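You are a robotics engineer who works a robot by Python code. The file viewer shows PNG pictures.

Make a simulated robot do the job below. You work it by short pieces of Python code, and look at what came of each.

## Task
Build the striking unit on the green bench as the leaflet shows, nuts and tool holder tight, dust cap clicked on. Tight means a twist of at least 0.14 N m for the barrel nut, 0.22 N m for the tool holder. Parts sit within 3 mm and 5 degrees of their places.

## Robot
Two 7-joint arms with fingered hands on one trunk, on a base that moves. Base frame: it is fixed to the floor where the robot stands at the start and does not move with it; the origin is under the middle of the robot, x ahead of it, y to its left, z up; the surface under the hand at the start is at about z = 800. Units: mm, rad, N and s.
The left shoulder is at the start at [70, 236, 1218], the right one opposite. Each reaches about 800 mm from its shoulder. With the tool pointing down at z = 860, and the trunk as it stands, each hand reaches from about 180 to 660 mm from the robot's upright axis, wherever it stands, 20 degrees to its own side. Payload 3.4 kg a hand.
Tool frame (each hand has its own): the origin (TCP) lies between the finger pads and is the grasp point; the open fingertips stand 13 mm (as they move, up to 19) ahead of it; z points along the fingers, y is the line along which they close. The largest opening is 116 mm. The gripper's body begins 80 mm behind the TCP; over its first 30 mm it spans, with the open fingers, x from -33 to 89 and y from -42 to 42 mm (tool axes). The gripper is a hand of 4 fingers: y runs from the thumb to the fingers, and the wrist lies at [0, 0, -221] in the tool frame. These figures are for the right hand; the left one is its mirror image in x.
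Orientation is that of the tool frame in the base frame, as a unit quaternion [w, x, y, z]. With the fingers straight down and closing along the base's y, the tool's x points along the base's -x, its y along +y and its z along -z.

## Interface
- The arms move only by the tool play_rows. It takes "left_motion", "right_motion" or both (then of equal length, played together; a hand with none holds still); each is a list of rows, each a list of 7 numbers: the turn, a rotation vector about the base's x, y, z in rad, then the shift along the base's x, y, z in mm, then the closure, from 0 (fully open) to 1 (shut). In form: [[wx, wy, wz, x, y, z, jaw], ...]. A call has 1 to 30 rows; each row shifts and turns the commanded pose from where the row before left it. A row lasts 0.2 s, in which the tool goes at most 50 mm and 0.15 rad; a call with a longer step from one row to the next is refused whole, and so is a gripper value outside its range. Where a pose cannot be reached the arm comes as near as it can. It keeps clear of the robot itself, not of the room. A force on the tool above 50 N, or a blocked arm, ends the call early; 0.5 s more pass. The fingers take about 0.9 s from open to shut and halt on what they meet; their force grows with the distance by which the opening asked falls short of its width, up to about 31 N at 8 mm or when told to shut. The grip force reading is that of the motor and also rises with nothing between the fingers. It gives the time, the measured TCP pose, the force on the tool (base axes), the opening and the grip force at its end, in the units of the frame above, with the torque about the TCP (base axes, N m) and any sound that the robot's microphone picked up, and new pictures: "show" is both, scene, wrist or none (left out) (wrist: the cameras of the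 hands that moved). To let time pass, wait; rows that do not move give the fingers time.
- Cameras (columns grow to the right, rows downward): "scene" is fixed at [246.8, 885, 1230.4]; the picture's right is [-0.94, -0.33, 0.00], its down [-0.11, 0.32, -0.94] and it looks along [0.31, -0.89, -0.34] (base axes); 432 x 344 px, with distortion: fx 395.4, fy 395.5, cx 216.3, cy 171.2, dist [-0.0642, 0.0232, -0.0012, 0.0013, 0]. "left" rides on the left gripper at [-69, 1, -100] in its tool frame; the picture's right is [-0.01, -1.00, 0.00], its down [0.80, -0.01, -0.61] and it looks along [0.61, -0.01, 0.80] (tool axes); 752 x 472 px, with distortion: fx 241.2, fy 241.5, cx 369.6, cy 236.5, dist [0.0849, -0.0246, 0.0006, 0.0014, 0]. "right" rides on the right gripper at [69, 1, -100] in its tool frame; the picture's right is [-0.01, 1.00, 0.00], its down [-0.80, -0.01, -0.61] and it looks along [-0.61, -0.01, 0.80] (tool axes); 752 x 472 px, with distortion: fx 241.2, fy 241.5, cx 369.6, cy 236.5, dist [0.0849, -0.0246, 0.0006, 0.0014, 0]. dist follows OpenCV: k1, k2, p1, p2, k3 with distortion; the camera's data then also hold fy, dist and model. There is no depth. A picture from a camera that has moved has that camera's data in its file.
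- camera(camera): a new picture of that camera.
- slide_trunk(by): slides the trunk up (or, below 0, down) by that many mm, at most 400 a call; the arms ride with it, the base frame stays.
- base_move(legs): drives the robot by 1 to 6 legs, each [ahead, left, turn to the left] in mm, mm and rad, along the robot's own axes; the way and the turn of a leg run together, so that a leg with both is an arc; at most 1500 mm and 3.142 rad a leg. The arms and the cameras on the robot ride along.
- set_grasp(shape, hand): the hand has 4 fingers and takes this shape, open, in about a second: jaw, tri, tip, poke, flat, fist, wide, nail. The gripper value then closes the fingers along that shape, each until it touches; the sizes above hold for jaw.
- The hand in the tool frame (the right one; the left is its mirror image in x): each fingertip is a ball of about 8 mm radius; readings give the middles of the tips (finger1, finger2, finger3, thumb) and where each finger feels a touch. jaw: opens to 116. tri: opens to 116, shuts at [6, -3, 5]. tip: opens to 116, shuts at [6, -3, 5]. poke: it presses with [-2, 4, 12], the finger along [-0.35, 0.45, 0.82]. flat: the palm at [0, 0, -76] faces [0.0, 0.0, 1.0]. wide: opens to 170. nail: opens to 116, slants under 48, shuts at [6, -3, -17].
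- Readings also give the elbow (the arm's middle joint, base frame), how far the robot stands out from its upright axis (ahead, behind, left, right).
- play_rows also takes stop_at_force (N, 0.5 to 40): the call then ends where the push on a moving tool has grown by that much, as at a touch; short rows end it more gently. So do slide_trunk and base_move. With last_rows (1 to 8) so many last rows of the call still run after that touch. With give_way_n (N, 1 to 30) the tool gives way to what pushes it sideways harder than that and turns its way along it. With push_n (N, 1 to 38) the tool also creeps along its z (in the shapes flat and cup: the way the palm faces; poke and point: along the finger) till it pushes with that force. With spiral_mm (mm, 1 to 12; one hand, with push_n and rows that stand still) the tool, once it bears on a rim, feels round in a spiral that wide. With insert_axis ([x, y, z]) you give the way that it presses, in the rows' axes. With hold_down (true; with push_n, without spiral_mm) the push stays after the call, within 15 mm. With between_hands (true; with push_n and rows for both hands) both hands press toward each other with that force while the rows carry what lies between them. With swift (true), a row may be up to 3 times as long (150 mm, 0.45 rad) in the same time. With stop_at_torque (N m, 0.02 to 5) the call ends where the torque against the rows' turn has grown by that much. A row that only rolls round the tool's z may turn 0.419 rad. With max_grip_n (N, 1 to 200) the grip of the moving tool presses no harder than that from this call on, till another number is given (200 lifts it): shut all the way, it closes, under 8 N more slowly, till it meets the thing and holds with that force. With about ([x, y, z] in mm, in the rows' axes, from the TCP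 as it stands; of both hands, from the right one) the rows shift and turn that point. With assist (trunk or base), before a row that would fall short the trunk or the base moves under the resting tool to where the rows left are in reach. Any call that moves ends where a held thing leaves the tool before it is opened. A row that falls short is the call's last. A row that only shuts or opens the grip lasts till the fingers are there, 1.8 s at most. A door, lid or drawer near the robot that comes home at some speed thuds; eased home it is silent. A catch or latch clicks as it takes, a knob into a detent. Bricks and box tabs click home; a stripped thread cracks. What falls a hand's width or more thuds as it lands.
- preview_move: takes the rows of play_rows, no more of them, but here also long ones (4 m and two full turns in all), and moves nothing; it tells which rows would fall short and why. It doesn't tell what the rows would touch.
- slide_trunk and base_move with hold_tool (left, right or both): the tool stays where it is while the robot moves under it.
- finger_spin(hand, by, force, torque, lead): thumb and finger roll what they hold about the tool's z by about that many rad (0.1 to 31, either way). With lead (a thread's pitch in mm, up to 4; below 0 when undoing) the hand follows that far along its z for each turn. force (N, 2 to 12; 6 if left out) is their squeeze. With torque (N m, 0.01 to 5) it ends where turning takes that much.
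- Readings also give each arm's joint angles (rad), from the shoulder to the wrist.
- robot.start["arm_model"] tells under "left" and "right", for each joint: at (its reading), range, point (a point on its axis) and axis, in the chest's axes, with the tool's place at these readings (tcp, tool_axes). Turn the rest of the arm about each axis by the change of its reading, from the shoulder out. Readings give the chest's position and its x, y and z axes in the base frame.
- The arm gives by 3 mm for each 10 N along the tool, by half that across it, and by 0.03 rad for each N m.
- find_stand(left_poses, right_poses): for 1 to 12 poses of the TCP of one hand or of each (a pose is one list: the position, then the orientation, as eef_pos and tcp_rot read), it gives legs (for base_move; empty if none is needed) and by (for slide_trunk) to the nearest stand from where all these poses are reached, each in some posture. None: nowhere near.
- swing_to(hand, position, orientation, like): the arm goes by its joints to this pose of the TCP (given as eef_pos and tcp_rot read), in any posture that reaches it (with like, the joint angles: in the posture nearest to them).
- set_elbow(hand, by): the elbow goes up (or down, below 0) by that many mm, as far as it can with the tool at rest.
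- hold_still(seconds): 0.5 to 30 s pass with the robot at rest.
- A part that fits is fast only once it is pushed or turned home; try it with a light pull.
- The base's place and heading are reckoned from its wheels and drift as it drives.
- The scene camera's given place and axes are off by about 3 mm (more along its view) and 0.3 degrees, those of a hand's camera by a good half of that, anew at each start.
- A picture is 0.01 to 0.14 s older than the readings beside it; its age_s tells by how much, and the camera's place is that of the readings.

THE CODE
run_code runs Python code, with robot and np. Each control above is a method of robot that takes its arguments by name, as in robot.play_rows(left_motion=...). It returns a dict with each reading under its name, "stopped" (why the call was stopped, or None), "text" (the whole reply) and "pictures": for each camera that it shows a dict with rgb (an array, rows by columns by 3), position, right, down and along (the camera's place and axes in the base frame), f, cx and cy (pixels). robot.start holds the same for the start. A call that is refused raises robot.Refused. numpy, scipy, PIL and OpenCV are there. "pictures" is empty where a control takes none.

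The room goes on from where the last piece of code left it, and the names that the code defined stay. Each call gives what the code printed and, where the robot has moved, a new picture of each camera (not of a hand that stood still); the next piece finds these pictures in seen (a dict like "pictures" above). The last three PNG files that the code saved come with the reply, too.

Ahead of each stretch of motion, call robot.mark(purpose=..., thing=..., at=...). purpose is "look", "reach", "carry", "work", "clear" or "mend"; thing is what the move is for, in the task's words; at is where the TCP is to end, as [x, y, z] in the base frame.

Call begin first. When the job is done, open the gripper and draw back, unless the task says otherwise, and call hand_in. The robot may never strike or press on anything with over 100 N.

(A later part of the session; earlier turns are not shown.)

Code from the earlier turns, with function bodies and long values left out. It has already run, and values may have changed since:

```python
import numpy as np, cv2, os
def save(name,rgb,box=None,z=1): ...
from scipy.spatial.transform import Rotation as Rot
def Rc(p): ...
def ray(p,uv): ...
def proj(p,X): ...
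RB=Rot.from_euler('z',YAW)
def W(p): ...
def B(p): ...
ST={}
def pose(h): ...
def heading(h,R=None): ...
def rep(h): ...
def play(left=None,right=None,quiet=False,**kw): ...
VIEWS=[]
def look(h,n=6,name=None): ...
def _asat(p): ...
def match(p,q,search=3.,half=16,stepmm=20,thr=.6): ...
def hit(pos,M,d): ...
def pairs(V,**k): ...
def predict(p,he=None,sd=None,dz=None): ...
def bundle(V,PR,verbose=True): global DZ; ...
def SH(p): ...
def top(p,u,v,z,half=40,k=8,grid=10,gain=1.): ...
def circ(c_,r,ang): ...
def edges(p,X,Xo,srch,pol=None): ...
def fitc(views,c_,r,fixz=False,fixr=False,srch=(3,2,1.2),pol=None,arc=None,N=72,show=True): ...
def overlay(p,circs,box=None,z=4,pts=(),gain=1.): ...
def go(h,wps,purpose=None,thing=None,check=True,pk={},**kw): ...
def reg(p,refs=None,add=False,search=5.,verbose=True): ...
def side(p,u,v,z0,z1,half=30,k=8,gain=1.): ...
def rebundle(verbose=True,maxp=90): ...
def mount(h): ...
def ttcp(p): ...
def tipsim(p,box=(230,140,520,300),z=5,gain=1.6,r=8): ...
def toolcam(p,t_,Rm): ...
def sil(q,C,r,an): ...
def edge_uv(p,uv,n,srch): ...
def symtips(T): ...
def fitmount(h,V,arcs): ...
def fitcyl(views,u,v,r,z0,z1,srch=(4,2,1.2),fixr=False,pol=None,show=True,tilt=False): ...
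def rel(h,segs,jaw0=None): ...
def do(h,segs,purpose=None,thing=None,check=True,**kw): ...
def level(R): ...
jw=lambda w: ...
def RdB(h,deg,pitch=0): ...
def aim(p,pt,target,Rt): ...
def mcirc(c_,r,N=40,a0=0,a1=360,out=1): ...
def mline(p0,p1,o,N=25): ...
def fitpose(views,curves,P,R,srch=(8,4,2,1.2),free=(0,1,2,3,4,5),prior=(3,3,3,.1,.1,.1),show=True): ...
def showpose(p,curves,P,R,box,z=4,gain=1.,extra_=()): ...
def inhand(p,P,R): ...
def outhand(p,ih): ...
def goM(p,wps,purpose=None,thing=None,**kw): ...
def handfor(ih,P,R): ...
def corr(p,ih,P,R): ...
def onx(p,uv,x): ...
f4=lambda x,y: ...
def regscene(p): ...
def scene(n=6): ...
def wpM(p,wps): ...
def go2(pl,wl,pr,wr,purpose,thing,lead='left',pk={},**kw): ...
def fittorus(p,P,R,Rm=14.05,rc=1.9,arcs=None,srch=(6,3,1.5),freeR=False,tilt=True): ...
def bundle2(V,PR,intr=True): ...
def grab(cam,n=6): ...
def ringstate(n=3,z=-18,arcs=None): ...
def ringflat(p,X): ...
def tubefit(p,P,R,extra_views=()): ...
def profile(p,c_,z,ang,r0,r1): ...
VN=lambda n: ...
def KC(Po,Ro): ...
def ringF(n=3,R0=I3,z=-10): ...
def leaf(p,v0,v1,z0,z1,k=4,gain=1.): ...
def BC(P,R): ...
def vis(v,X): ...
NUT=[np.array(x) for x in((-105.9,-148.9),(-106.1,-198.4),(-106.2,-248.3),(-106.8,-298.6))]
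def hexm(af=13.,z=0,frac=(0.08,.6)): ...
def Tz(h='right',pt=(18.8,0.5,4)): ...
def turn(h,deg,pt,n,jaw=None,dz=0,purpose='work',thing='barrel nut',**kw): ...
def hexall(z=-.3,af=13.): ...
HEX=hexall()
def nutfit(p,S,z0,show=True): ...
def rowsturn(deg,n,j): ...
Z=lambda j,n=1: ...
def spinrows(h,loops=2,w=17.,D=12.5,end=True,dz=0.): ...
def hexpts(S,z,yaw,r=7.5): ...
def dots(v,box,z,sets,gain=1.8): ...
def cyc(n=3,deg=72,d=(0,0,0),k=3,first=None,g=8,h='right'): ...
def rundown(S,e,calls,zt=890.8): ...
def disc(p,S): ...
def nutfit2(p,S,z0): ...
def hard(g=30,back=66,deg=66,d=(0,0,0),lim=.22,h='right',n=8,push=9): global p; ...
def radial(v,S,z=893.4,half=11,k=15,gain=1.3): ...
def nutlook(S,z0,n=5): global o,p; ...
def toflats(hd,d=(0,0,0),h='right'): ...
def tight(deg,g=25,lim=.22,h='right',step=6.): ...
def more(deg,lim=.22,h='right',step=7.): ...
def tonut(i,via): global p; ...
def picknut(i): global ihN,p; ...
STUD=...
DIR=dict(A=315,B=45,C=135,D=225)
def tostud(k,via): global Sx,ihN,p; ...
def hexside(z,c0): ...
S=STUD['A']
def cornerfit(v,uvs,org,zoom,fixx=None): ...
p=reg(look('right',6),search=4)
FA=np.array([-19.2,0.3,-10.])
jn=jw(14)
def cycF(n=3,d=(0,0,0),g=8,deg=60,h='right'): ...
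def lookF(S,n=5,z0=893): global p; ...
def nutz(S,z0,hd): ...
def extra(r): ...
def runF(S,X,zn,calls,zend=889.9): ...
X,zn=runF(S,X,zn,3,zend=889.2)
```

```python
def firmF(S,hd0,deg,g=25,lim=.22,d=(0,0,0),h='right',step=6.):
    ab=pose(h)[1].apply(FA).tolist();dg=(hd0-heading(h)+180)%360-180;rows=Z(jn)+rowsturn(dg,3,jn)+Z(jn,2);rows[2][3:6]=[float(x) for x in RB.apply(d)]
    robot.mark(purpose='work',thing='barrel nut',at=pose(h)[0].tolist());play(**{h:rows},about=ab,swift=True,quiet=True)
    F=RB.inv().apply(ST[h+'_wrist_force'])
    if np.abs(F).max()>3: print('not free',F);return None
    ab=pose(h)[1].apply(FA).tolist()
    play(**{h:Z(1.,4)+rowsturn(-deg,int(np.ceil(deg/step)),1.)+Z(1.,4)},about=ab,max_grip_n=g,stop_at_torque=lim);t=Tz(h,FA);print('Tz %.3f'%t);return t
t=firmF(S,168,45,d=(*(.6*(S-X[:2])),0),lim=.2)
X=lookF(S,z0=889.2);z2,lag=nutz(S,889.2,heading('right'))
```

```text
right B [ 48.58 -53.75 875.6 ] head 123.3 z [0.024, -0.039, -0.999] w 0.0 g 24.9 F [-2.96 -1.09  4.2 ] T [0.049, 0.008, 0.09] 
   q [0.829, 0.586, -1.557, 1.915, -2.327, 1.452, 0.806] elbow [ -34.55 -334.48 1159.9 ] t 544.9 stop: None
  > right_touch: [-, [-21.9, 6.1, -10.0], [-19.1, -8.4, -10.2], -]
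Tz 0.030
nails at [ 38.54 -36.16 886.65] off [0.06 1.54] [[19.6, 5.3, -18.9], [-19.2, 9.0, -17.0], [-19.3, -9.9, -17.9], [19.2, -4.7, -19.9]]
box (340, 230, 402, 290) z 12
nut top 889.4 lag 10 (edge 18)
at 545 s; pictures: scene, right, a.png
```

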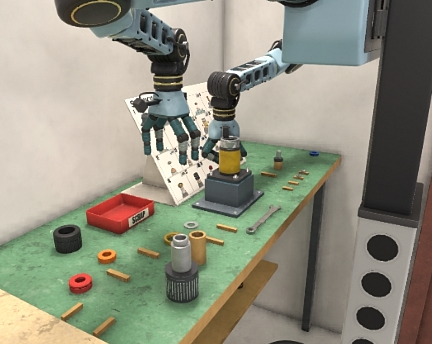

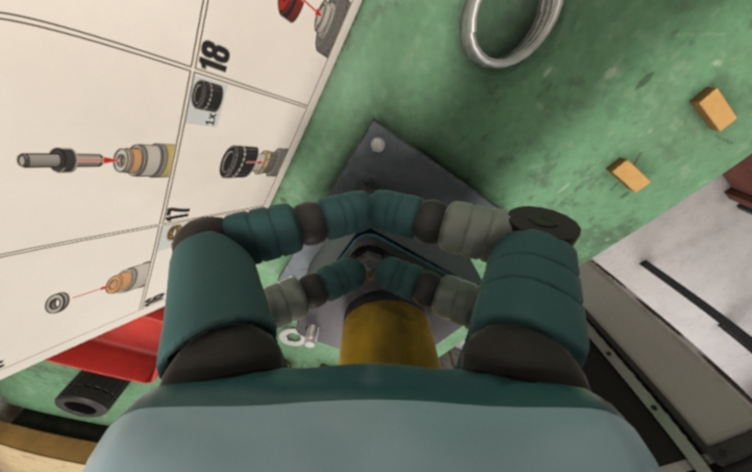

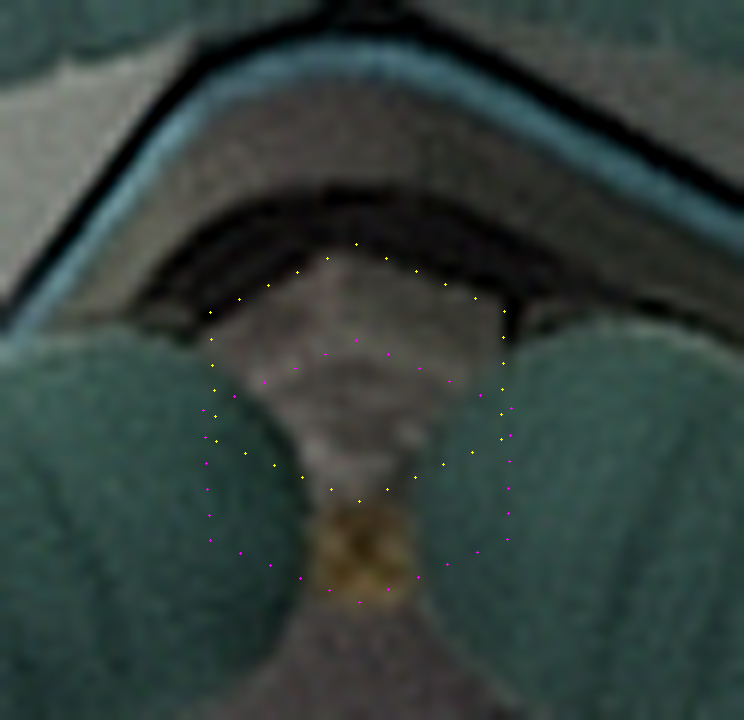

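```python
def moreF(deg,lim=.2,h='right',step=6.,d=(0,0,0)):
    ab=pose(h)[1].apply(FA).tolist();rows=rowsturn(-deg,int(np.ceil(deg/step)),1.)+Z(1.,4);rows[0][3:6]=[float(x) for x in RB.apply(d)]
    play(**{h:rows},about=ab,stop_at_torque=lim);t=Tz(h,FA);print('Tz %.3f'%t);return t
t=moreF(20,d=(0,.8,0));X=lookF(S,z0=889.2);z2,lag=nutz(S,889.2,heading('right'))
for k in range(2):
    if t is None or t>.07 or ST['stopped'] or lag>20: break
    t=firmF(S,168,65,d=(*(.5*(S-X[:2])),0),lim=.2,step=8);X=lookF(S,z0=889.2);z2,lag=nutz(S,889.2,heading('right'))
```

```text
right B [ 42.33 -57.69 875.7 ] head 103.3 z [0.013, -0.042, -0.999] w 0.0 g 25.3 F [-3.94 -4.48  7.2 ] T [0.168, 0.027, 0.1] 
   q [0.761, 0.59, -1.492, 1.925, -2.353, 1.494, 1.122] elbow [ -47.62 -334.46 1152.8 ] t 546.6 stop: None
  > right_touch: [-, [-22.0, 6.3, -10.0], [-19.3, -7.3, -9.7], -]
Tz 0.003
nails at [ 38.03 -36.17 886.57] off [0.57 1.55] [[19.6, 5.3, -18.9], [-19.2, 9.0, -17.0], [-19.3, -9.9, -17.9], [19.2, -4.7, -19.9]]
box (340, 230, 402, 290) z 12
nut top 889.2 lag 8 (edge 18)
right B [ 42.57 -56.03 875.5 ] head 102.7 z [0.012, -0.047, -0.999] w 0.0 g 25.0 F [-0.72 -3.05  5.5 ] T [0.128, 0.021, 0.1] 
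   q [0.744, 0.583, -1.475, 1.922, -2.365, 1.506, 1.131] elbow [ -51.09 -334.92 1150.5 ] t 554.6 stop: None
  > right_touch: [-, [-21.0, 7.0, -9.9], [-18.8, -6.3, -9.8], -]
Tz 0.072
nails at [ 38.94 -34.96 885.86] off [-0.34  0.34] [[18.3, 3.8, -20.5], [-19.3, 10.0, -17.5], [-19.2, -9.4, -17.7], [19.5, -4.3, -20.4]]
box (340, 230, 402, 290) z 12
nut top 888.8 lag 7 (edge 15)
at 555 s; pictures: scene, right, a.png
```

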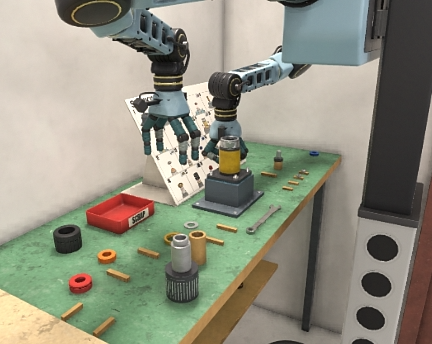

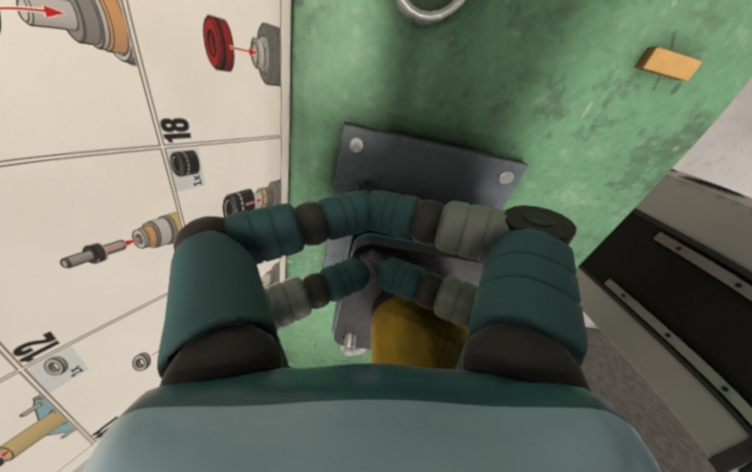

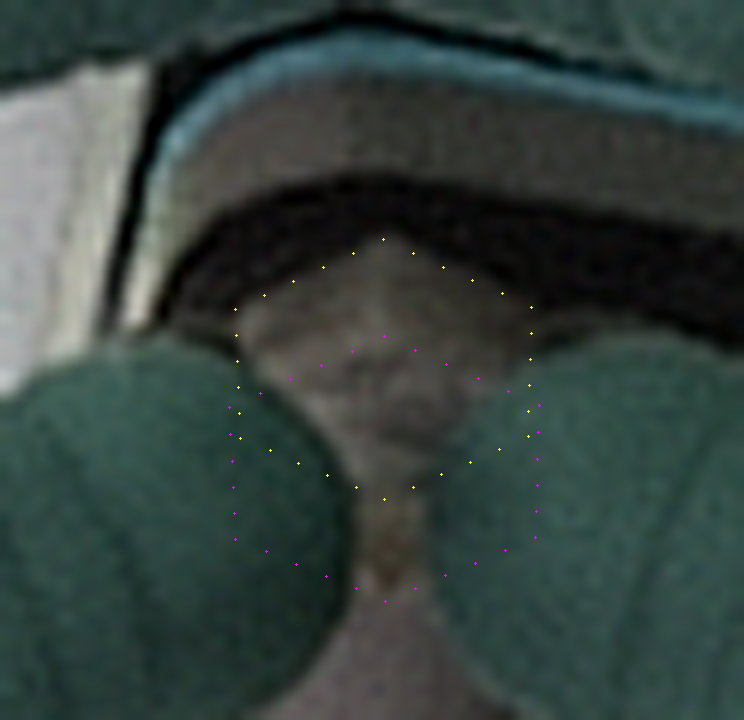

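```python
t=firmF(S,164,10,g=31,lim=.35);ts=[t]
for k in range(5):
    if t is None or t>.2 or ST['stopped']: break
    t=moreF(10,lim=.35);ts.append(t)
    if t<max(ts)-.07: break
print(np.round(ts,3));X=lookF(S,z0=889.);z2,lag=nutz(S,889.,heading('right'))
```

```text
right B [ 54.98 -43.8  876.9 ] head 154.4 z [0.044, -0.015, -0.999] w 0.0 g 22.4 F [-1.2  -0.09  3.7 ] T [0.017, 0.084, 0.07] 
   q [0.902, 0.565, -1.628, 1.897, -2.299, 1.388, 0.302] elbow [ -25.49 -327.85 1170.6 ] t 560.2 stop: None
  > right_touch: [-, [-20.7, 7.2, -9.0], [-18.3, -6.3, -10.6], -]
Tz 0.059
right B [ 53.32 -46.09 877.2 ] head 144.3 z [0.037, -0.025, -0.999] w 0.0 g 31.1 F [-0.71 -0.62  3.9 ] T [0.043, 0.047, 0.07] 
   q [0.873, 0.569, -1.595, 1.899, -2.309, 1.417, 0.461] elbow [ -29.67 -328.32 1167.4 ] t 561.6 stop: None
  > right_touch: [-, [-20.0, 6.6, -9.3], [-19.1, -5.4, -8.8], -]
Tz 0.052
right B [ 52.64 -50.66 877.1 ] head 134.5 z [0.038, -0.031, -0.999] w 0.0 g 31.0 F [-2.26 -1.68  4.4 ] T [0.04, 0.067, 0.18] 
   q [0.841, 0.576, -1.566, 1.906, -2.33, 1.438, 0.62] elbow [ -35.03 -334.05 1163.9 ] t 562.9 stop: None
  > right_touch: [-, [-21.6, 7.8, -9.4], [-19.7, -5.7, -9.1], -]
Tz 0.125
right B [ 50.19 -52.37 876.5 ] head 124.6 z [0.031, -0.039, -0.999] w 0.0 g 31.2 F [-0.12 -0.53  4.5 ] T [0.068, 0.082, 0.18] 
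   q [0.808, 0.579, -1.534, 1.913, -2.342, 1.464, 0.78] elbow [ -39.23 -329.96 1159.8 ] t 564.2 stop: None
  > right_touch: [-, [-21.4, 7.8, -8.8], [-18.3, -5.5, -9.0], -]
Tz 0.172
right B [ 45.46 -54.45 876.5 ] head 114.7 z [0.022, -0.044, -0.999] w 0.0 g 31.0 F [-2.85 -1.78  6.9 ] T [0.145, 0.044, 0.29] 
   q [0.775, 0.581, -1.501, 1.915, -2.353, 1.485, 0.93] elbow [ -45.15 -332.24 1153.4 ] t 565.5 stop: None
  > right_touch: [-, [-21.4, 8.2, -8.6], [-16.8, -6.5, -8.6], -]
Tz 0.224
[0.06 0.05 0.12 0.17 0.22]
nails at [ 39.21 -33.97 886.99] off [-0.61 -0.65] [[19.2, 2.4, -19.6], [-19.6, 9.6, -16.8], [-19.2, -8.2, -17.0], [18.5, -4.1, -20.8]]
box (340, 230, 402, 290) z 12
nut top 889.2 lag 1 (edge 22)
at 566 s; pictures: scene, right, a.png
```

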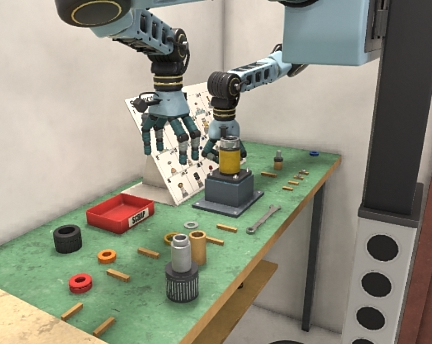

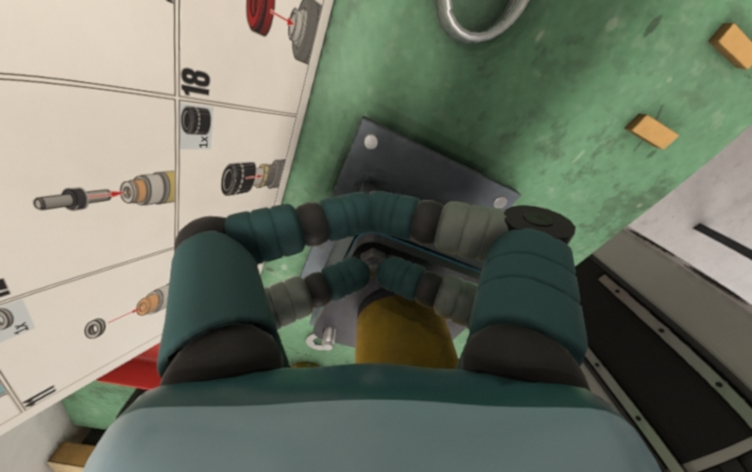

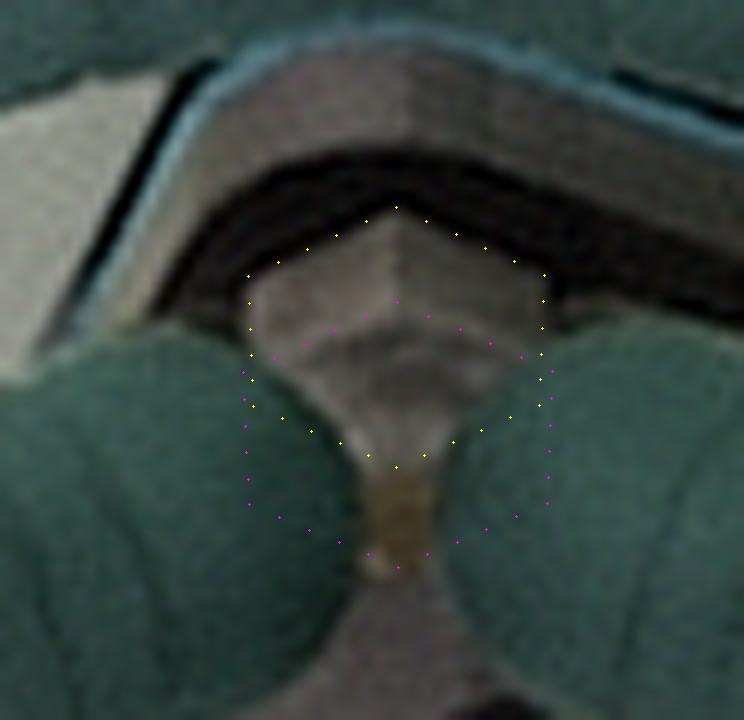

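```python
print(len(VIEWS),[v['name'] for v in VIEWS[-70:]])
rep('right');rep('left')
s=scene();save('s.png',cv2.resize(s['rgb'].astype(np.uint8),None,fx=2.5,fy=2.5,interpolation=cv2.INTER_CUBIC))
pl=look('left',4);save('l.png',pl['rgb'].astype(np.uint8));save('r.png',p['rgb'].astype(np.uint8))
```

```text
183 ['left113', 'left114', 'right115', 'left116', 'right117', 'left118', 'right119', 'right120', 'right121', 'right122', 'right123', 'right124', 'right125', 'right126', 'right127', 'right128', 'right129', 'right130', 'right131', 'right132', 'right133', 'right134', 'left135', 'right136', 'right137', 'right138', 'right139', 'right140', 'left141', 'right142', 'right143', 'right144', 'right145', 'right146', 'right147', 'right148', 'right149', 'right150', 'right151', 'right152', 'right153', 'right154', 'right155', 'right156', 'right157', 'right158', 'right159', 'right160', 'right161', 'right162', 'right163', 'left164', 'right165', 'left166', 'right167', 'right168', 'right169', 'right170', 'right171', 'right172', 'right173', 'right174', 'right175', 'right176', 'right177', 'right178', 'right179', 'right180', 'right181', 'right182']
right B [ 45.46 -54.45 876.5 ] head 114.7 z [0.022, -0.044, -0.999] w 0.0 g 31.0 F [-2.85 -1.78  6.9 ] T [0.145, 0.044, 0.29] 
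   q [0.775, 0.581, -1.501, 1.915, -2.353, 1.485, 0.93] elbow [ -45.15 -332.24 1153.4 ] t 565.5 stop: None
left B [ 47.91 192.69 981.2 ] head -100.0 z [0.001, -0.001, -1.0] w 89.3 g 0.1 F [ 0.06 -1.    0.8 ] T [0.017, 0.023, 0.01] 
   q [1.421, 0.944, -1.873, 2.257, -1.918, 1.306, 1.197] elbow [ -39.39  470.03 1293.2 ] t 565.5 stop: None
at 566 s; pictures: s.png, l.png, r.png
```

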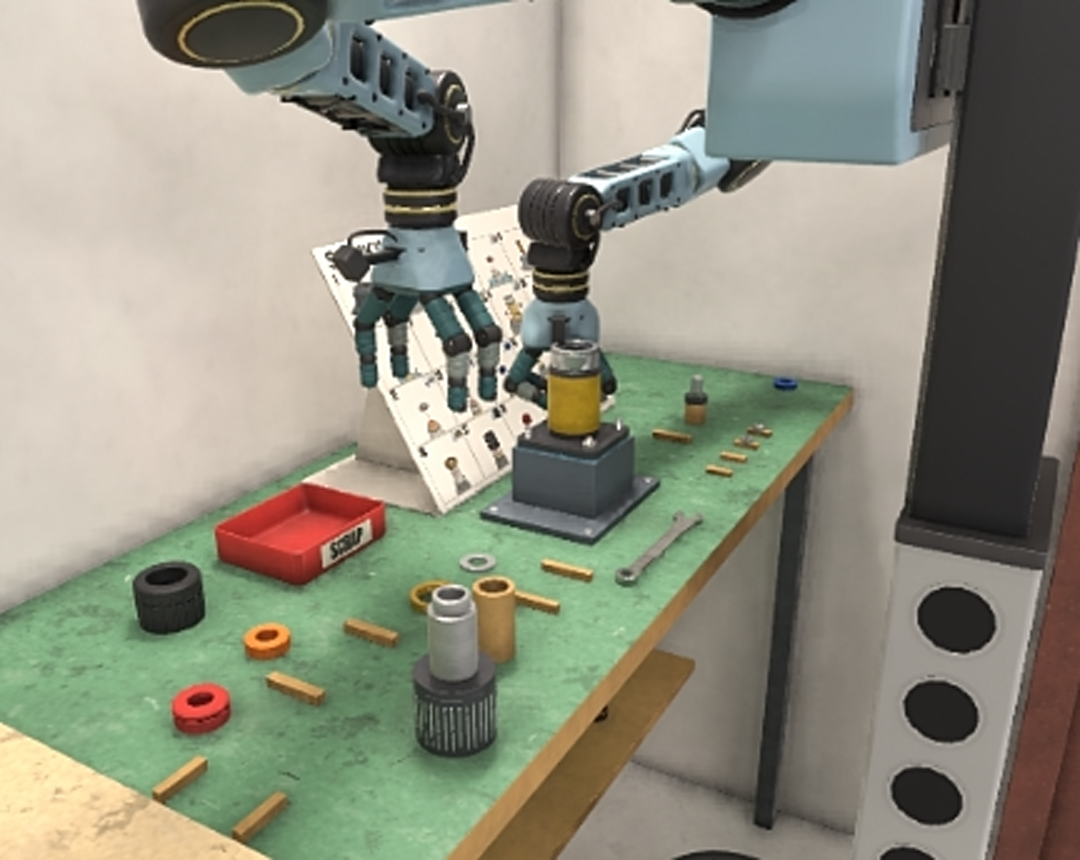

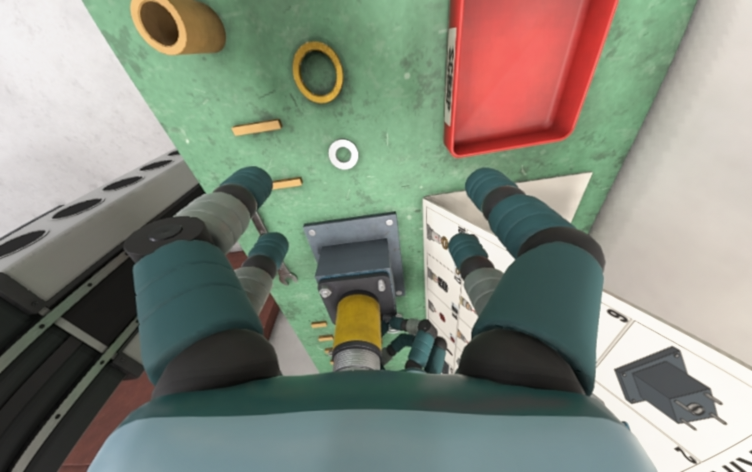

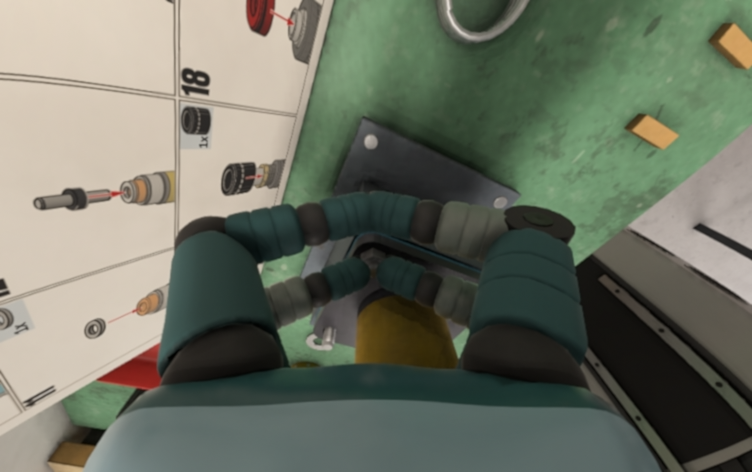

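```python
robot.mark(purpose='work',thing='barrel nut',at=pose('right')[0].tolist())
t=moreF(8,lim=.35)
X=lookF(S,z0=889)
print(nutz(S,889,heading('right')))
```

```text
right B [ 43.4 -55.5 876.5] head 106.9 z [0.014, -0.046, -0.999] w 0.0 g 30.8 F [-3.53 -1.38  7.7 ] T [0.119, 0.08, 0.4] 
   q [0.749, 0.585, -1.475, 1.92, -2.365, 1.503, 1.054] elbow [ -52.13 -331.03 1150.6 ] t 566.8 stop: None
  > right_touch: [-, [-22.7, 8.4, -8.8], [-17.4, -6.1, -9.4], -]
Tz 0.326
nails at [ 39.18 -34.29 886.81] off [-0.59 -0.33] [[19.2, 2.4, -19.6], [-19.6, 9.6, -16.8], [-19.2, -8.2, -17.0], [18.5, -4.1, -20.8]]
box (340, 230, 402, 290) z 12
nut top 888.8 lag 3 (edge 24)
(np.float64(888.8000000000004), np.float64(3.0))
at 567 s; pictures: scene, right, a.png
```

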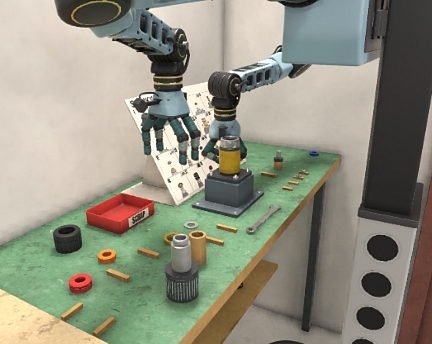

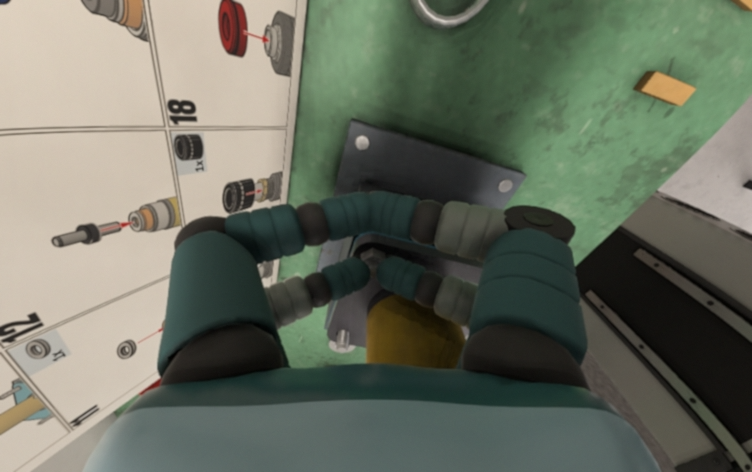

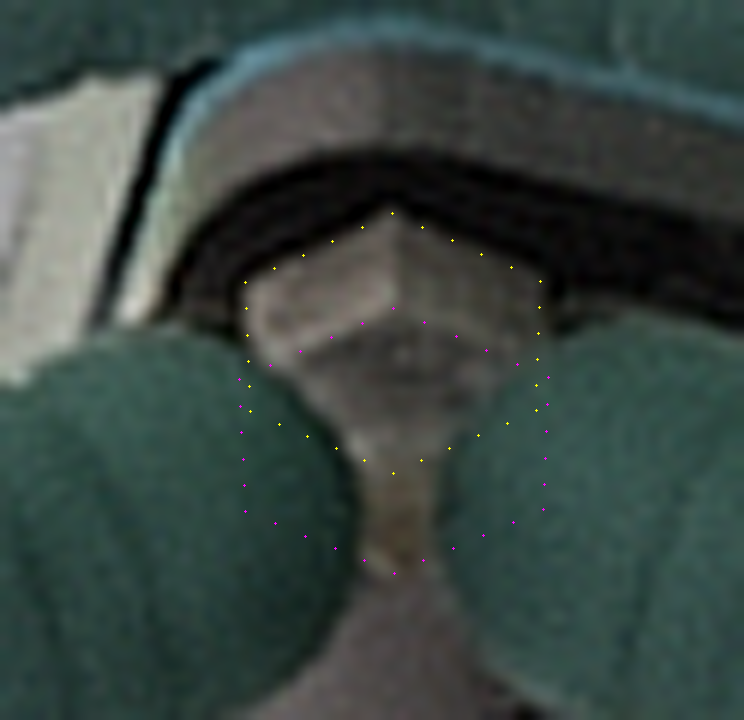

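```python
robot.mark(purpose='clear',thing='barrel nut',at=pose('right')[0].tolist())
play(right=Z(jn,2),max_grip_n=8)
p=reg(look('right',3),search=4,verbose=False);P,R=ttcp(p);print(P,P+R.apply(FA))
N3=NUT[3];R0=RdB('right',0,-3);Ph=np.r_[N3,813.7+18]-R0.apply(FA)
wps=[(P+[3,-5,12],R,jn),(P+[0,-60,28],RdB('right',90,-3),jw(23)),(np.r_[Ph[:2]+[15,25],865],RdB('right',10,-3)),(Ph,R0)]
r=goM(p,wps,'reach','barrel nut',pk=dict(step=36,smooth=8))
p=reg(look('right',5),search=6);P,R=ttcp(p);print('nails',P+R.apply(FA))
Pn,Rn=fitpose([p],HEX,np.r_[N3,817],Rot.identity(),srch=(3,2,1.2),free=(0,1,5))
save('a.png',showpose(p,HEX,Pn,Rn,(330,200,410,290),10,gain=1.3))
```

```text
right B [ 43.51 -55.58 876.2 ] head 107.3 z [0.013, -0.043, -0.999] w 14.1 g 0.1 F [-0.36 -0.26  1.2 ] T [0.03, 0.005, 0.0] 
   q [0.749, 0.586, -1.477, 1.923, -2.361, 1.499, 1.047] elbow [ -47.86 -334.9  1152.  ] t 568.9 stop: None
[ 45.3  -53.08 877.36] [ 39.2  -34.43 886.51]
right B [-128.68 -299.83  819.8 ] head -0.9 z [-0.056, 0.002, -0.998] w 23.3 g 0.1 F [-0.18 -0.13 -0.1 ] T [0.03, 0.005, -0.01] 
   q [0.108, 1.471, -1.34, 2.183, -2.578, 0.803, 2.723] elbow [-202.69 -478.91 1275.  ] t 573.4 stop: None
right186 reg n 388 corr [ 1.2   0.31 -0.35] [ 0.08 -0.44 -0.37] med 0.27
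nails [-104.63 -299.09  829.06]
pose [-107.81 -297.88  817.  ] rot deg [ 0.   0.  -2.5] n 51 med 0.24
box (330, 200, 410, 290) z 10
at 573 s; pictures: scene, right, a.png
```

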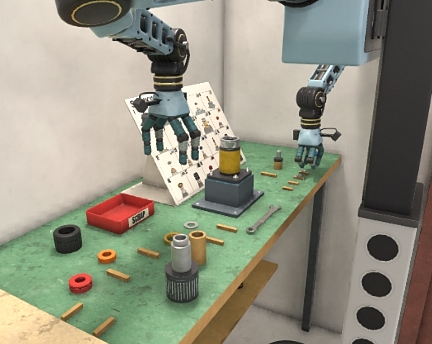

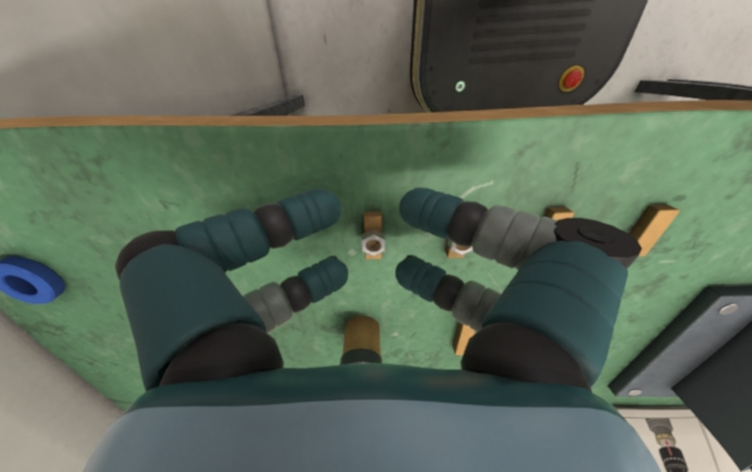

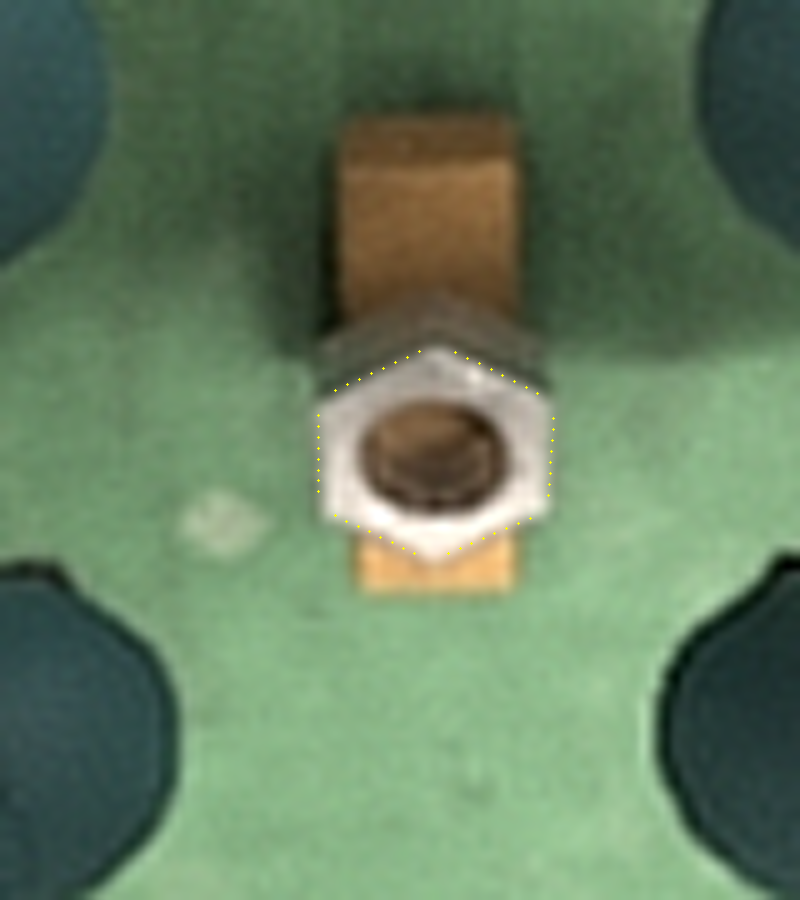

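```python
def seeing(X,n=8,maxd=400,vs=None):
    out=[]
    for v in (vs or VIEWS):
        if v.get('hand')=='scene' or v.get('sid') is None: continue
        c=(W(X)-np.array(v['position']))@Rc(v)
        if c[2]<=0: continue
        uv=proj(v,W(np.array(X,float)))
        if 15<uv[0]<737 and 15<uv[1]<360 and np.linalg.norm(c)<maxd: out.append((round(float(np.linalg.norm(c))),v['name'],uv.round().astype(int).tolist(),v))
    out.sort(key=lambda t:t[0]);return out[:n]
def thumbs(L,X,half=18,k=6,gain=1.3):
    ims=[]
    for d,nm,uv,v in L:
        im=top(v,*X,half=half,k=k,grid=0,gain=gain);cv2.putText(im,'%s %d'%(nm,d),(2,12),0,.45,(255,255,0),1);cv2.drawMarker(im,(half*k,half*k),(255,0,255),0,8,1);ims.append(im)
    while len(ims)%5: ims.append(ims[0]*0)
    return np.vstack([np.hstack(ims[i:i+5]) for i in range(0,len(ims),5)])
L=seeing(np.r_[Pn],15);print([l[:3] for l in L]);save('a.png',thumbs(L,Pn))
```

```text
[(134, 'right186', [373, 245]), (154, 'right152', [595, 185]), (154, 'right153', [597, 185]), (159, 'right151', [583, 179]), (189, 'right107', [715, 184]), (190, 'right106', [713, 184]), (196, 'right105', [689, 168]), (202, 'right104', [649, 160]), (216, 'right56', [598, 238]), (225, 'right57', [582, 223]), (246, 'R55', [553, 198]), (310, 'right154', [281, 282]), (310, 'right155', [281, 282]), (310, 'right156', [281, 282]), (312, 'right93', [527, 313])]
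at 573 s; pictures: a.png
```

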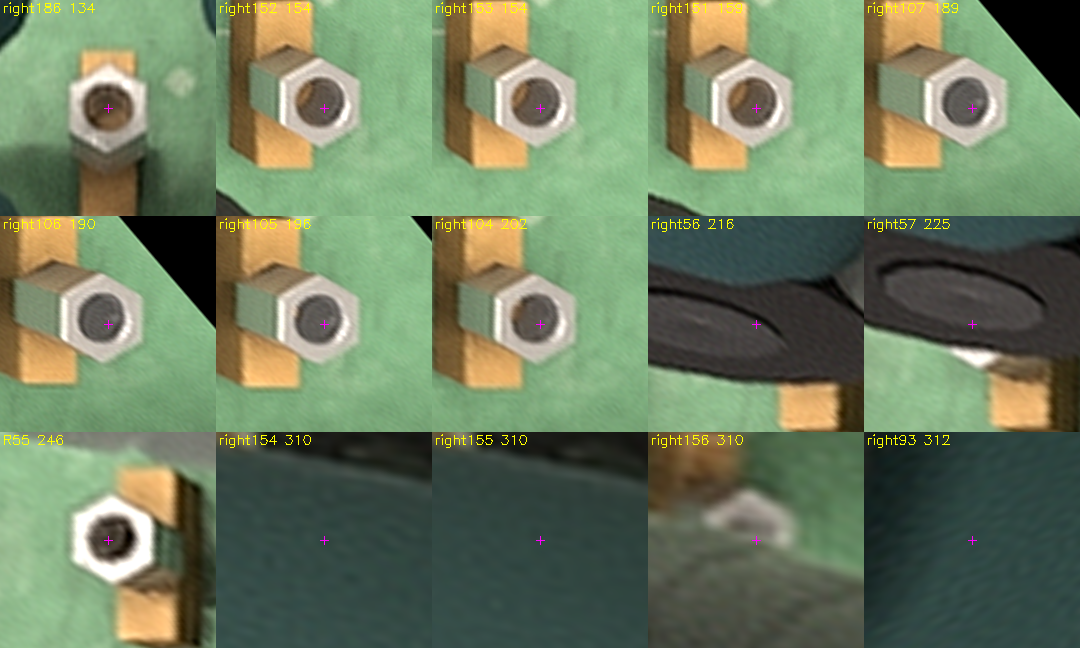

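```python
VD={v['name']:v for v in VIEWS if 'name' in v}
for vs in (['right186','right152','R55'],['right186','right104'],['right186','right152'],['right186','R55']):
    Pn2,Rn2=fitpose([VD[n] for n in vs],HEX,np.r_[-107.3,-297.6,816.8],Rot.identity(),srch=(2,1.5,1.2),free=(0,1,2,5))
Pn3,Rn3=fitpose([p],HEX,np.r_[-107.5,-297.8,816.8],Rot.identity(),srch=(2,1.5,1.2),free=(0,1,5))
Rg=RdB('right',-1.5,-3)
d,w=aim(p,FA,[Pn3[0],Pn3[1],813.6],Rg);print(d,np.degrees(w))
r=do('right',[(d,w,None,4)],'reach','barrel nut')
p=reg(look('right',5),search=4);P,R=ttcp(p);print('nails',P+R.apply(FA),ST['right_fingertips'])
Pn,Rn=fitpose([p],HEX,Pn3,Rn3,srch=(2,1.5,1.2),free=(0,1,5));print('in hand',inhand(p,Pn,Rn)[0])
save('a.png',showpose(p,HEX,Pn,Rn,(330,220,410,300),10,gain=1.3))
```

```text
pose [-107.27 -297.94  816.34] rot deg [ 0.    0.   -0.43] n 148 med 0.10
pose [-107.22 -297.94  816.29] rot deg [ 0.   0.  -0.8] n 98 med 0.19
pose [-107.26 -297.94  816.34] rot deg [ 0.    0.   -0.56] n 100 med 0.20
pose [-107.23 -297.81  816.2 ] rot deg [ 0.    0.   -0.08] n 100 med 0.11
pose [-107.63 -297.79  816.8 ] rot deg [ 0.    0.   -0.37] n 51 med 0.23
[ -2.95   1.45 -15.56] [ 0.01 -0.3  -0.46]
right B [-130.18 -298.65  803.5 ] head -1.5 z [-0.058, 0.002, -0.998] w 23.3 g 0.0 F [ 1.26 -0.91 -0.3 ] T [-0.044, 0.023, -0.01] 
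   q [0.098, 1.422, -1.346, 2.135, -2.599, 0.798, 2.735] elbow [-203.59 -473.99 1262.7 ] t 574.6 stop: None
right187 reg n 333 corr [0.78 0.82 0.55] [ 0.    0.26 -0.75] med 0.26
nails [-106.05 -296.08  814.91] [[18.8, 19.1, -17.3], [-19.1, 20.8, -16.7], [-19.6, -18.6, -17.2], [18.7, -19.6, -16.9]]
pose [-107.6  -297.88  816.8 ] rot deg [ 0.    0.   -0.92] n 51 med 0.21
in hand [-17.59  -1.54 -11.79]
box (330, 220, 410, 300) z 10
at 575 s; pictures: scene, right, a.png
```

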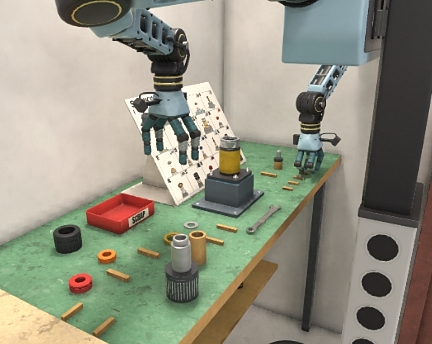

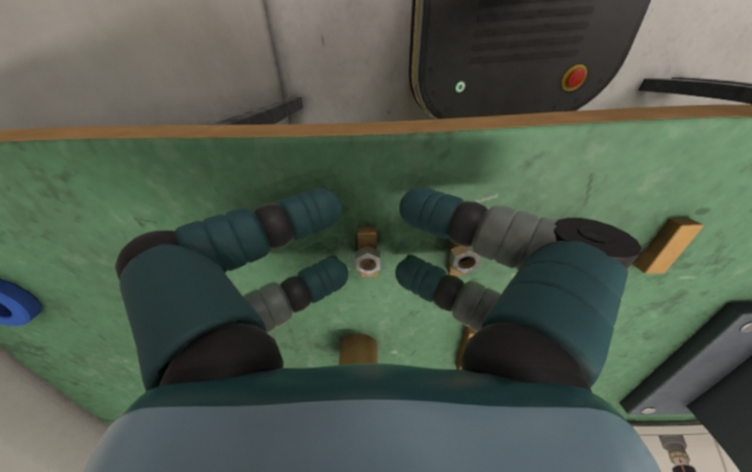

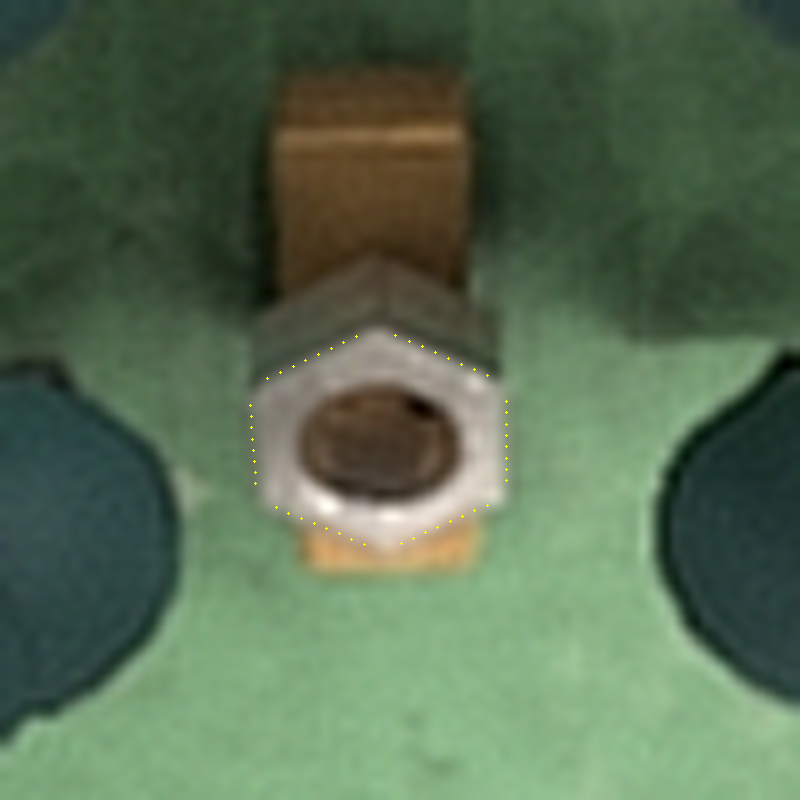

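```python
d=np.array([-107.25,-297.9,813.1])-(P+R.apply(FA));print(d)
r=do('right',[(d,None,None,2),((0,0,0),None,None,1)],'reach','barrel nut')
p=reg(look('right',4),search=4);P,R=ttcp(p);X=P+R.apply(FA);print('nails',X)
if np.abs(X-[-107.25,-297.9,813.1]).max()<1.1:
    r=play(right=Z(1.,3),max_grip_n=8)
    r=do('right',[((0,0,9),None,None,3),((0,0,0),None,None,1)],'carry','barrel nut')
    p=reg(look('right',5),search=4);P,R=ttcp(p);print(ST['right_fingertips'])
    Pn,Rn=fitpose([p],HEX,P+R.apply([-19,.4,-13.3]),Rot.from_euler('z',heading('right'),degrees=True),srch=(2,1.5,1.2),free=(0,1,5));print('in hand',inhand(p,Pn,Rn)[0])
    save('a.png',showpose(p,HEX,Pn,Rn,(340,230,402,290),12,gain=1.3))
```

```text
[-1.2  -1.82 -1.81]
right B [-131.22 -299.13  802.7 ] head -1.6 z [-0.058, 0.002, -0.998] w 23.3 g 0.1 F [ 0.1   0.62 -0.1 ] T [-0.008, -0.011, 0.03] 
   q [0.096, 1.422, -1.346, 2.128, -2.601, 0.791, 2.735] elbow [-201.17 -473.9  1260.3 ] t 575.3 stop: None
right188 reg n 331 corr [2.74 0.7  1.21] [-0.52  0.54 -0.79] med 0.27
nails [-106.9  -297.31  813.4 ]
right B [-132.12 -298.56  803.4 ] head -1.6 z [-0.056, 0.002, -0.998] w 0.8 g 8.2 F [-0.08 -0.11  3.3 ] T [0.034, -0.025, -0.03] 
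   q [0.094, 1.424, -1.346, 2.133, -2.606, 0.791, 2.738] elbow [-206.68 -474.29 1259.8 ] t 577.3 stop: None
  > right_touch: [-, [-20.8, 6.5, -9.5], [-19.1, -7.5, -10.5], -]
right B [-131.89 -298.12  812.8 ] head -1.5 z [-0.058, 0.0, -0.998] w 0.8 g 7.8 F [ 0.08  0.11 -0.1 ] T [0.01, 0.002, -0.01] 
   q [0.096, 1.45, -1.34, 2.161, -2.594, 0.798, 2.737] elbow [-206.21 -473.4  1267.4 ] t 578.3 stop: None
  > right_touch: [-, [-20.0, 6.3, -9.1], [-19.4, -7.1, -9.2], -]
right189 reg n 413 corr [ 0.59  0.84 -0.22] [-0.15 -0.82 -0.96] med 0.25
[[19.0, 5.7, -18.5], [-18.9, 10.0, -17.5], [-19.6, -10.1, -16.8], [19.0, -4.8, -18.8]]
pose [-106.01 -297.89  825.07] rot deg [ 0.    0.   -4.23] n 24 med 0.14
in hand [-20.24   0.32 -13.37]
box (340, 230, 402, 290) z 12
at 578 s; pictures: scene, right, a.png
```

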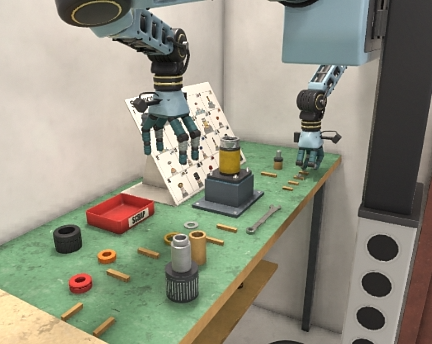

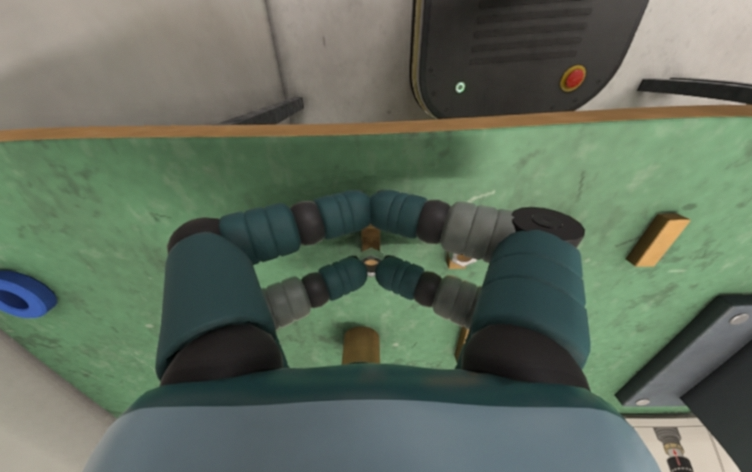

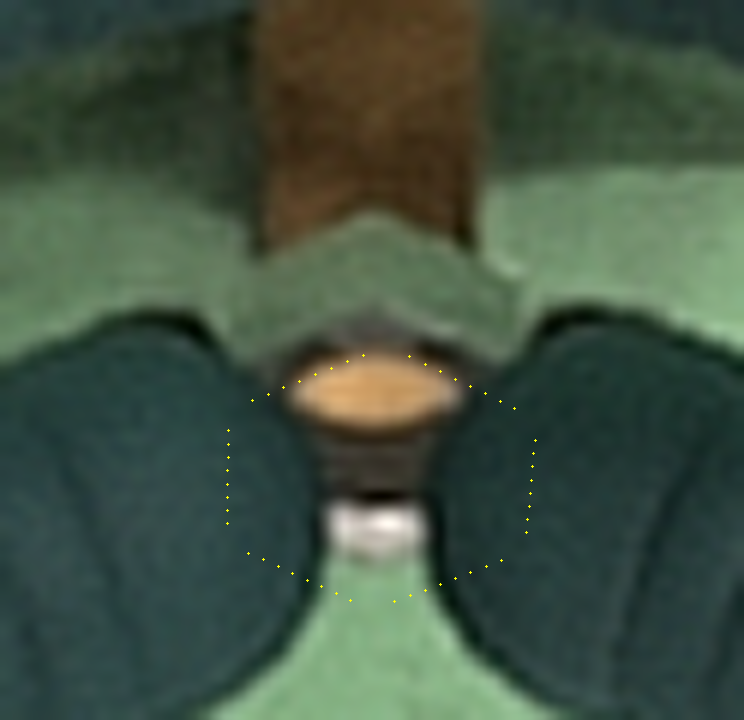

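```python
def handnut(p,zt=-12.9):
    P,R=ttcp(p);g=cv2.GaussianBlur(SH(p).astype(np.float32),(0,0),.5)
    return P,R
P,R=ttcp(p)
def toolray(p,uv):
    P,R=ttcp(p);o=R.inv().apply(B(p['position'])-P);d=R.inv().apply(RB.inv().apply(ray(p,np.array(uv,float))));return o,d
def ontool(p,uv,z):
    o,d=toolray(p,uv);return o+d*(z-o[2])/d[2]
px=lambda x,y,box=(340,230),k=12:(box[0]+(x+.5)/k-.5,box[1]+(y+.5)/k-.5)
for nm,q,z in(('top near',(375,300),-12.5),('top far',(375,565),-13.3),('bottom near',(375,208),-6.0)): print(nm,ontool(p,px(*q),z))
hd=heading('right');C=P+R.apply([-18.6,.3,-12.9])
hole=lambda S,z,r=4:np.c_[S[0]+r*np.cos(np.linspace(0,6.28,30)),S[1]+r*np.sin(np.linspace(0,6.28,30)),np.full(30,z)]
save('a.png',dots(p,(340,230,402,290),12,[(hexpts(C,C[2],hd),(255,0,255)),(hexpts(C,C[2]-6.5,hd),(255,255,0)),(hole(C,C[2]),(255,0,255)),(hole(C,C[2]-6.5),(255,255,0))],gain=1.5))
```

```text
top near [-10.41   0.2  -12.5 ]
top far [-25.13   0.12 -13.3 ]
bottom near [-10.92   0.23  -6.  ]
box (340, 230, 402, 290) z 12
at 578 s; pictures: a.png
```

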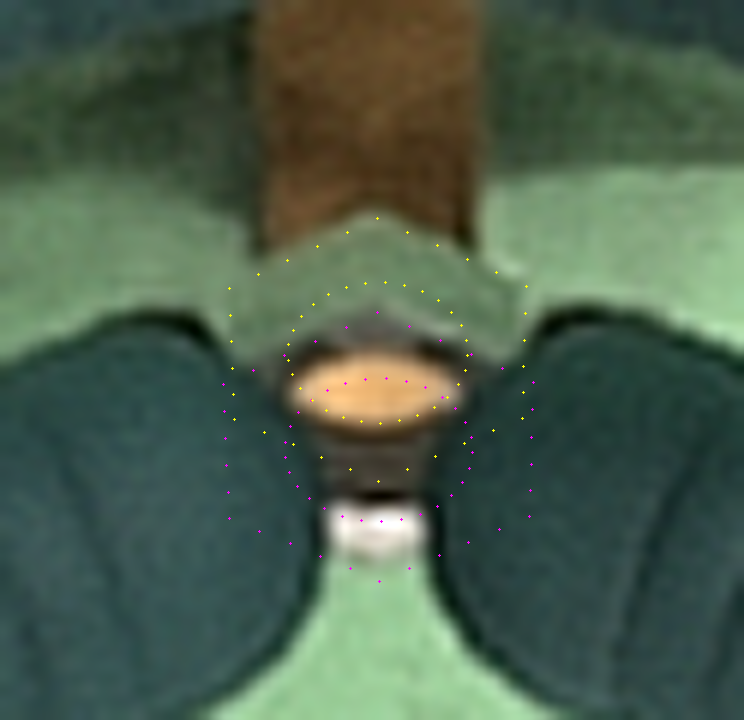

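```python
NH=np.array([-17.9,.2,-12.9]);S=STUD['D'];out=np.array([np.cos(np.radians(DIR['D'])),np.sin(np.radians(DIR['D']))])
R1=RdB('right',75,-3);Ph=np.r_[S+7*out,893.4+6.5+11]-R1.apply(NH);print(Ph)
wps=[(P+[3,10,35],RdB('right',5,-3)),(np.r_[Ph[:2]+[-22,-60],900],RdB('right',62,-3)),(Ph,R1)]
r=goM(p,wps,'carry','barrel nut',pk=dict(step=25,smooth=14))
p=reg(look('right',5),search=6);P,R=ttcp(p);C=P+R.apply(NH);print('nut',C,'off',S-C[:2]);hd=heading('right')
save('a.png',dots(p,(330,210,412,300),10,[(hexpts(C,C[2],hd),(255,0,255)),(hexpts(C,C[2]-6.5,hd),(255,255,0)),(hole(S,893.4,3.2),(0,255,255))],gain=1.8))
```

```text
[-40.96 -57.19 898.95]
right B [-46.43 -58.75 895.8 ] head 75.0 z [-0.011, -0.045, -0.999] w 0.4 g 7.7 F [ 0.02 -0.1   0.5 ] T [-0.007, -0.021, -0.01] 
   q [0.536, 0.654, -1.431, 2.211, -2.519, 1.667, 1.733] elbow [ -95.59 -352.33 1129.4 ] t 582.1 stop: None
  > right_touch: [-, [-21.0, 7.1, -8.6], [-21.4, -5.9, -9.0], -]
right190 reg n 329 corr [ 3.05 -1.11  0.37] [ 1.09  0.51 -1.93] med 0.35
nut [-38.86 -39.13 910.59] off [7.46 4.87]
box (330, 210, 412, 300) z 10
at 582 s; pictures: scene, right, a.png
```

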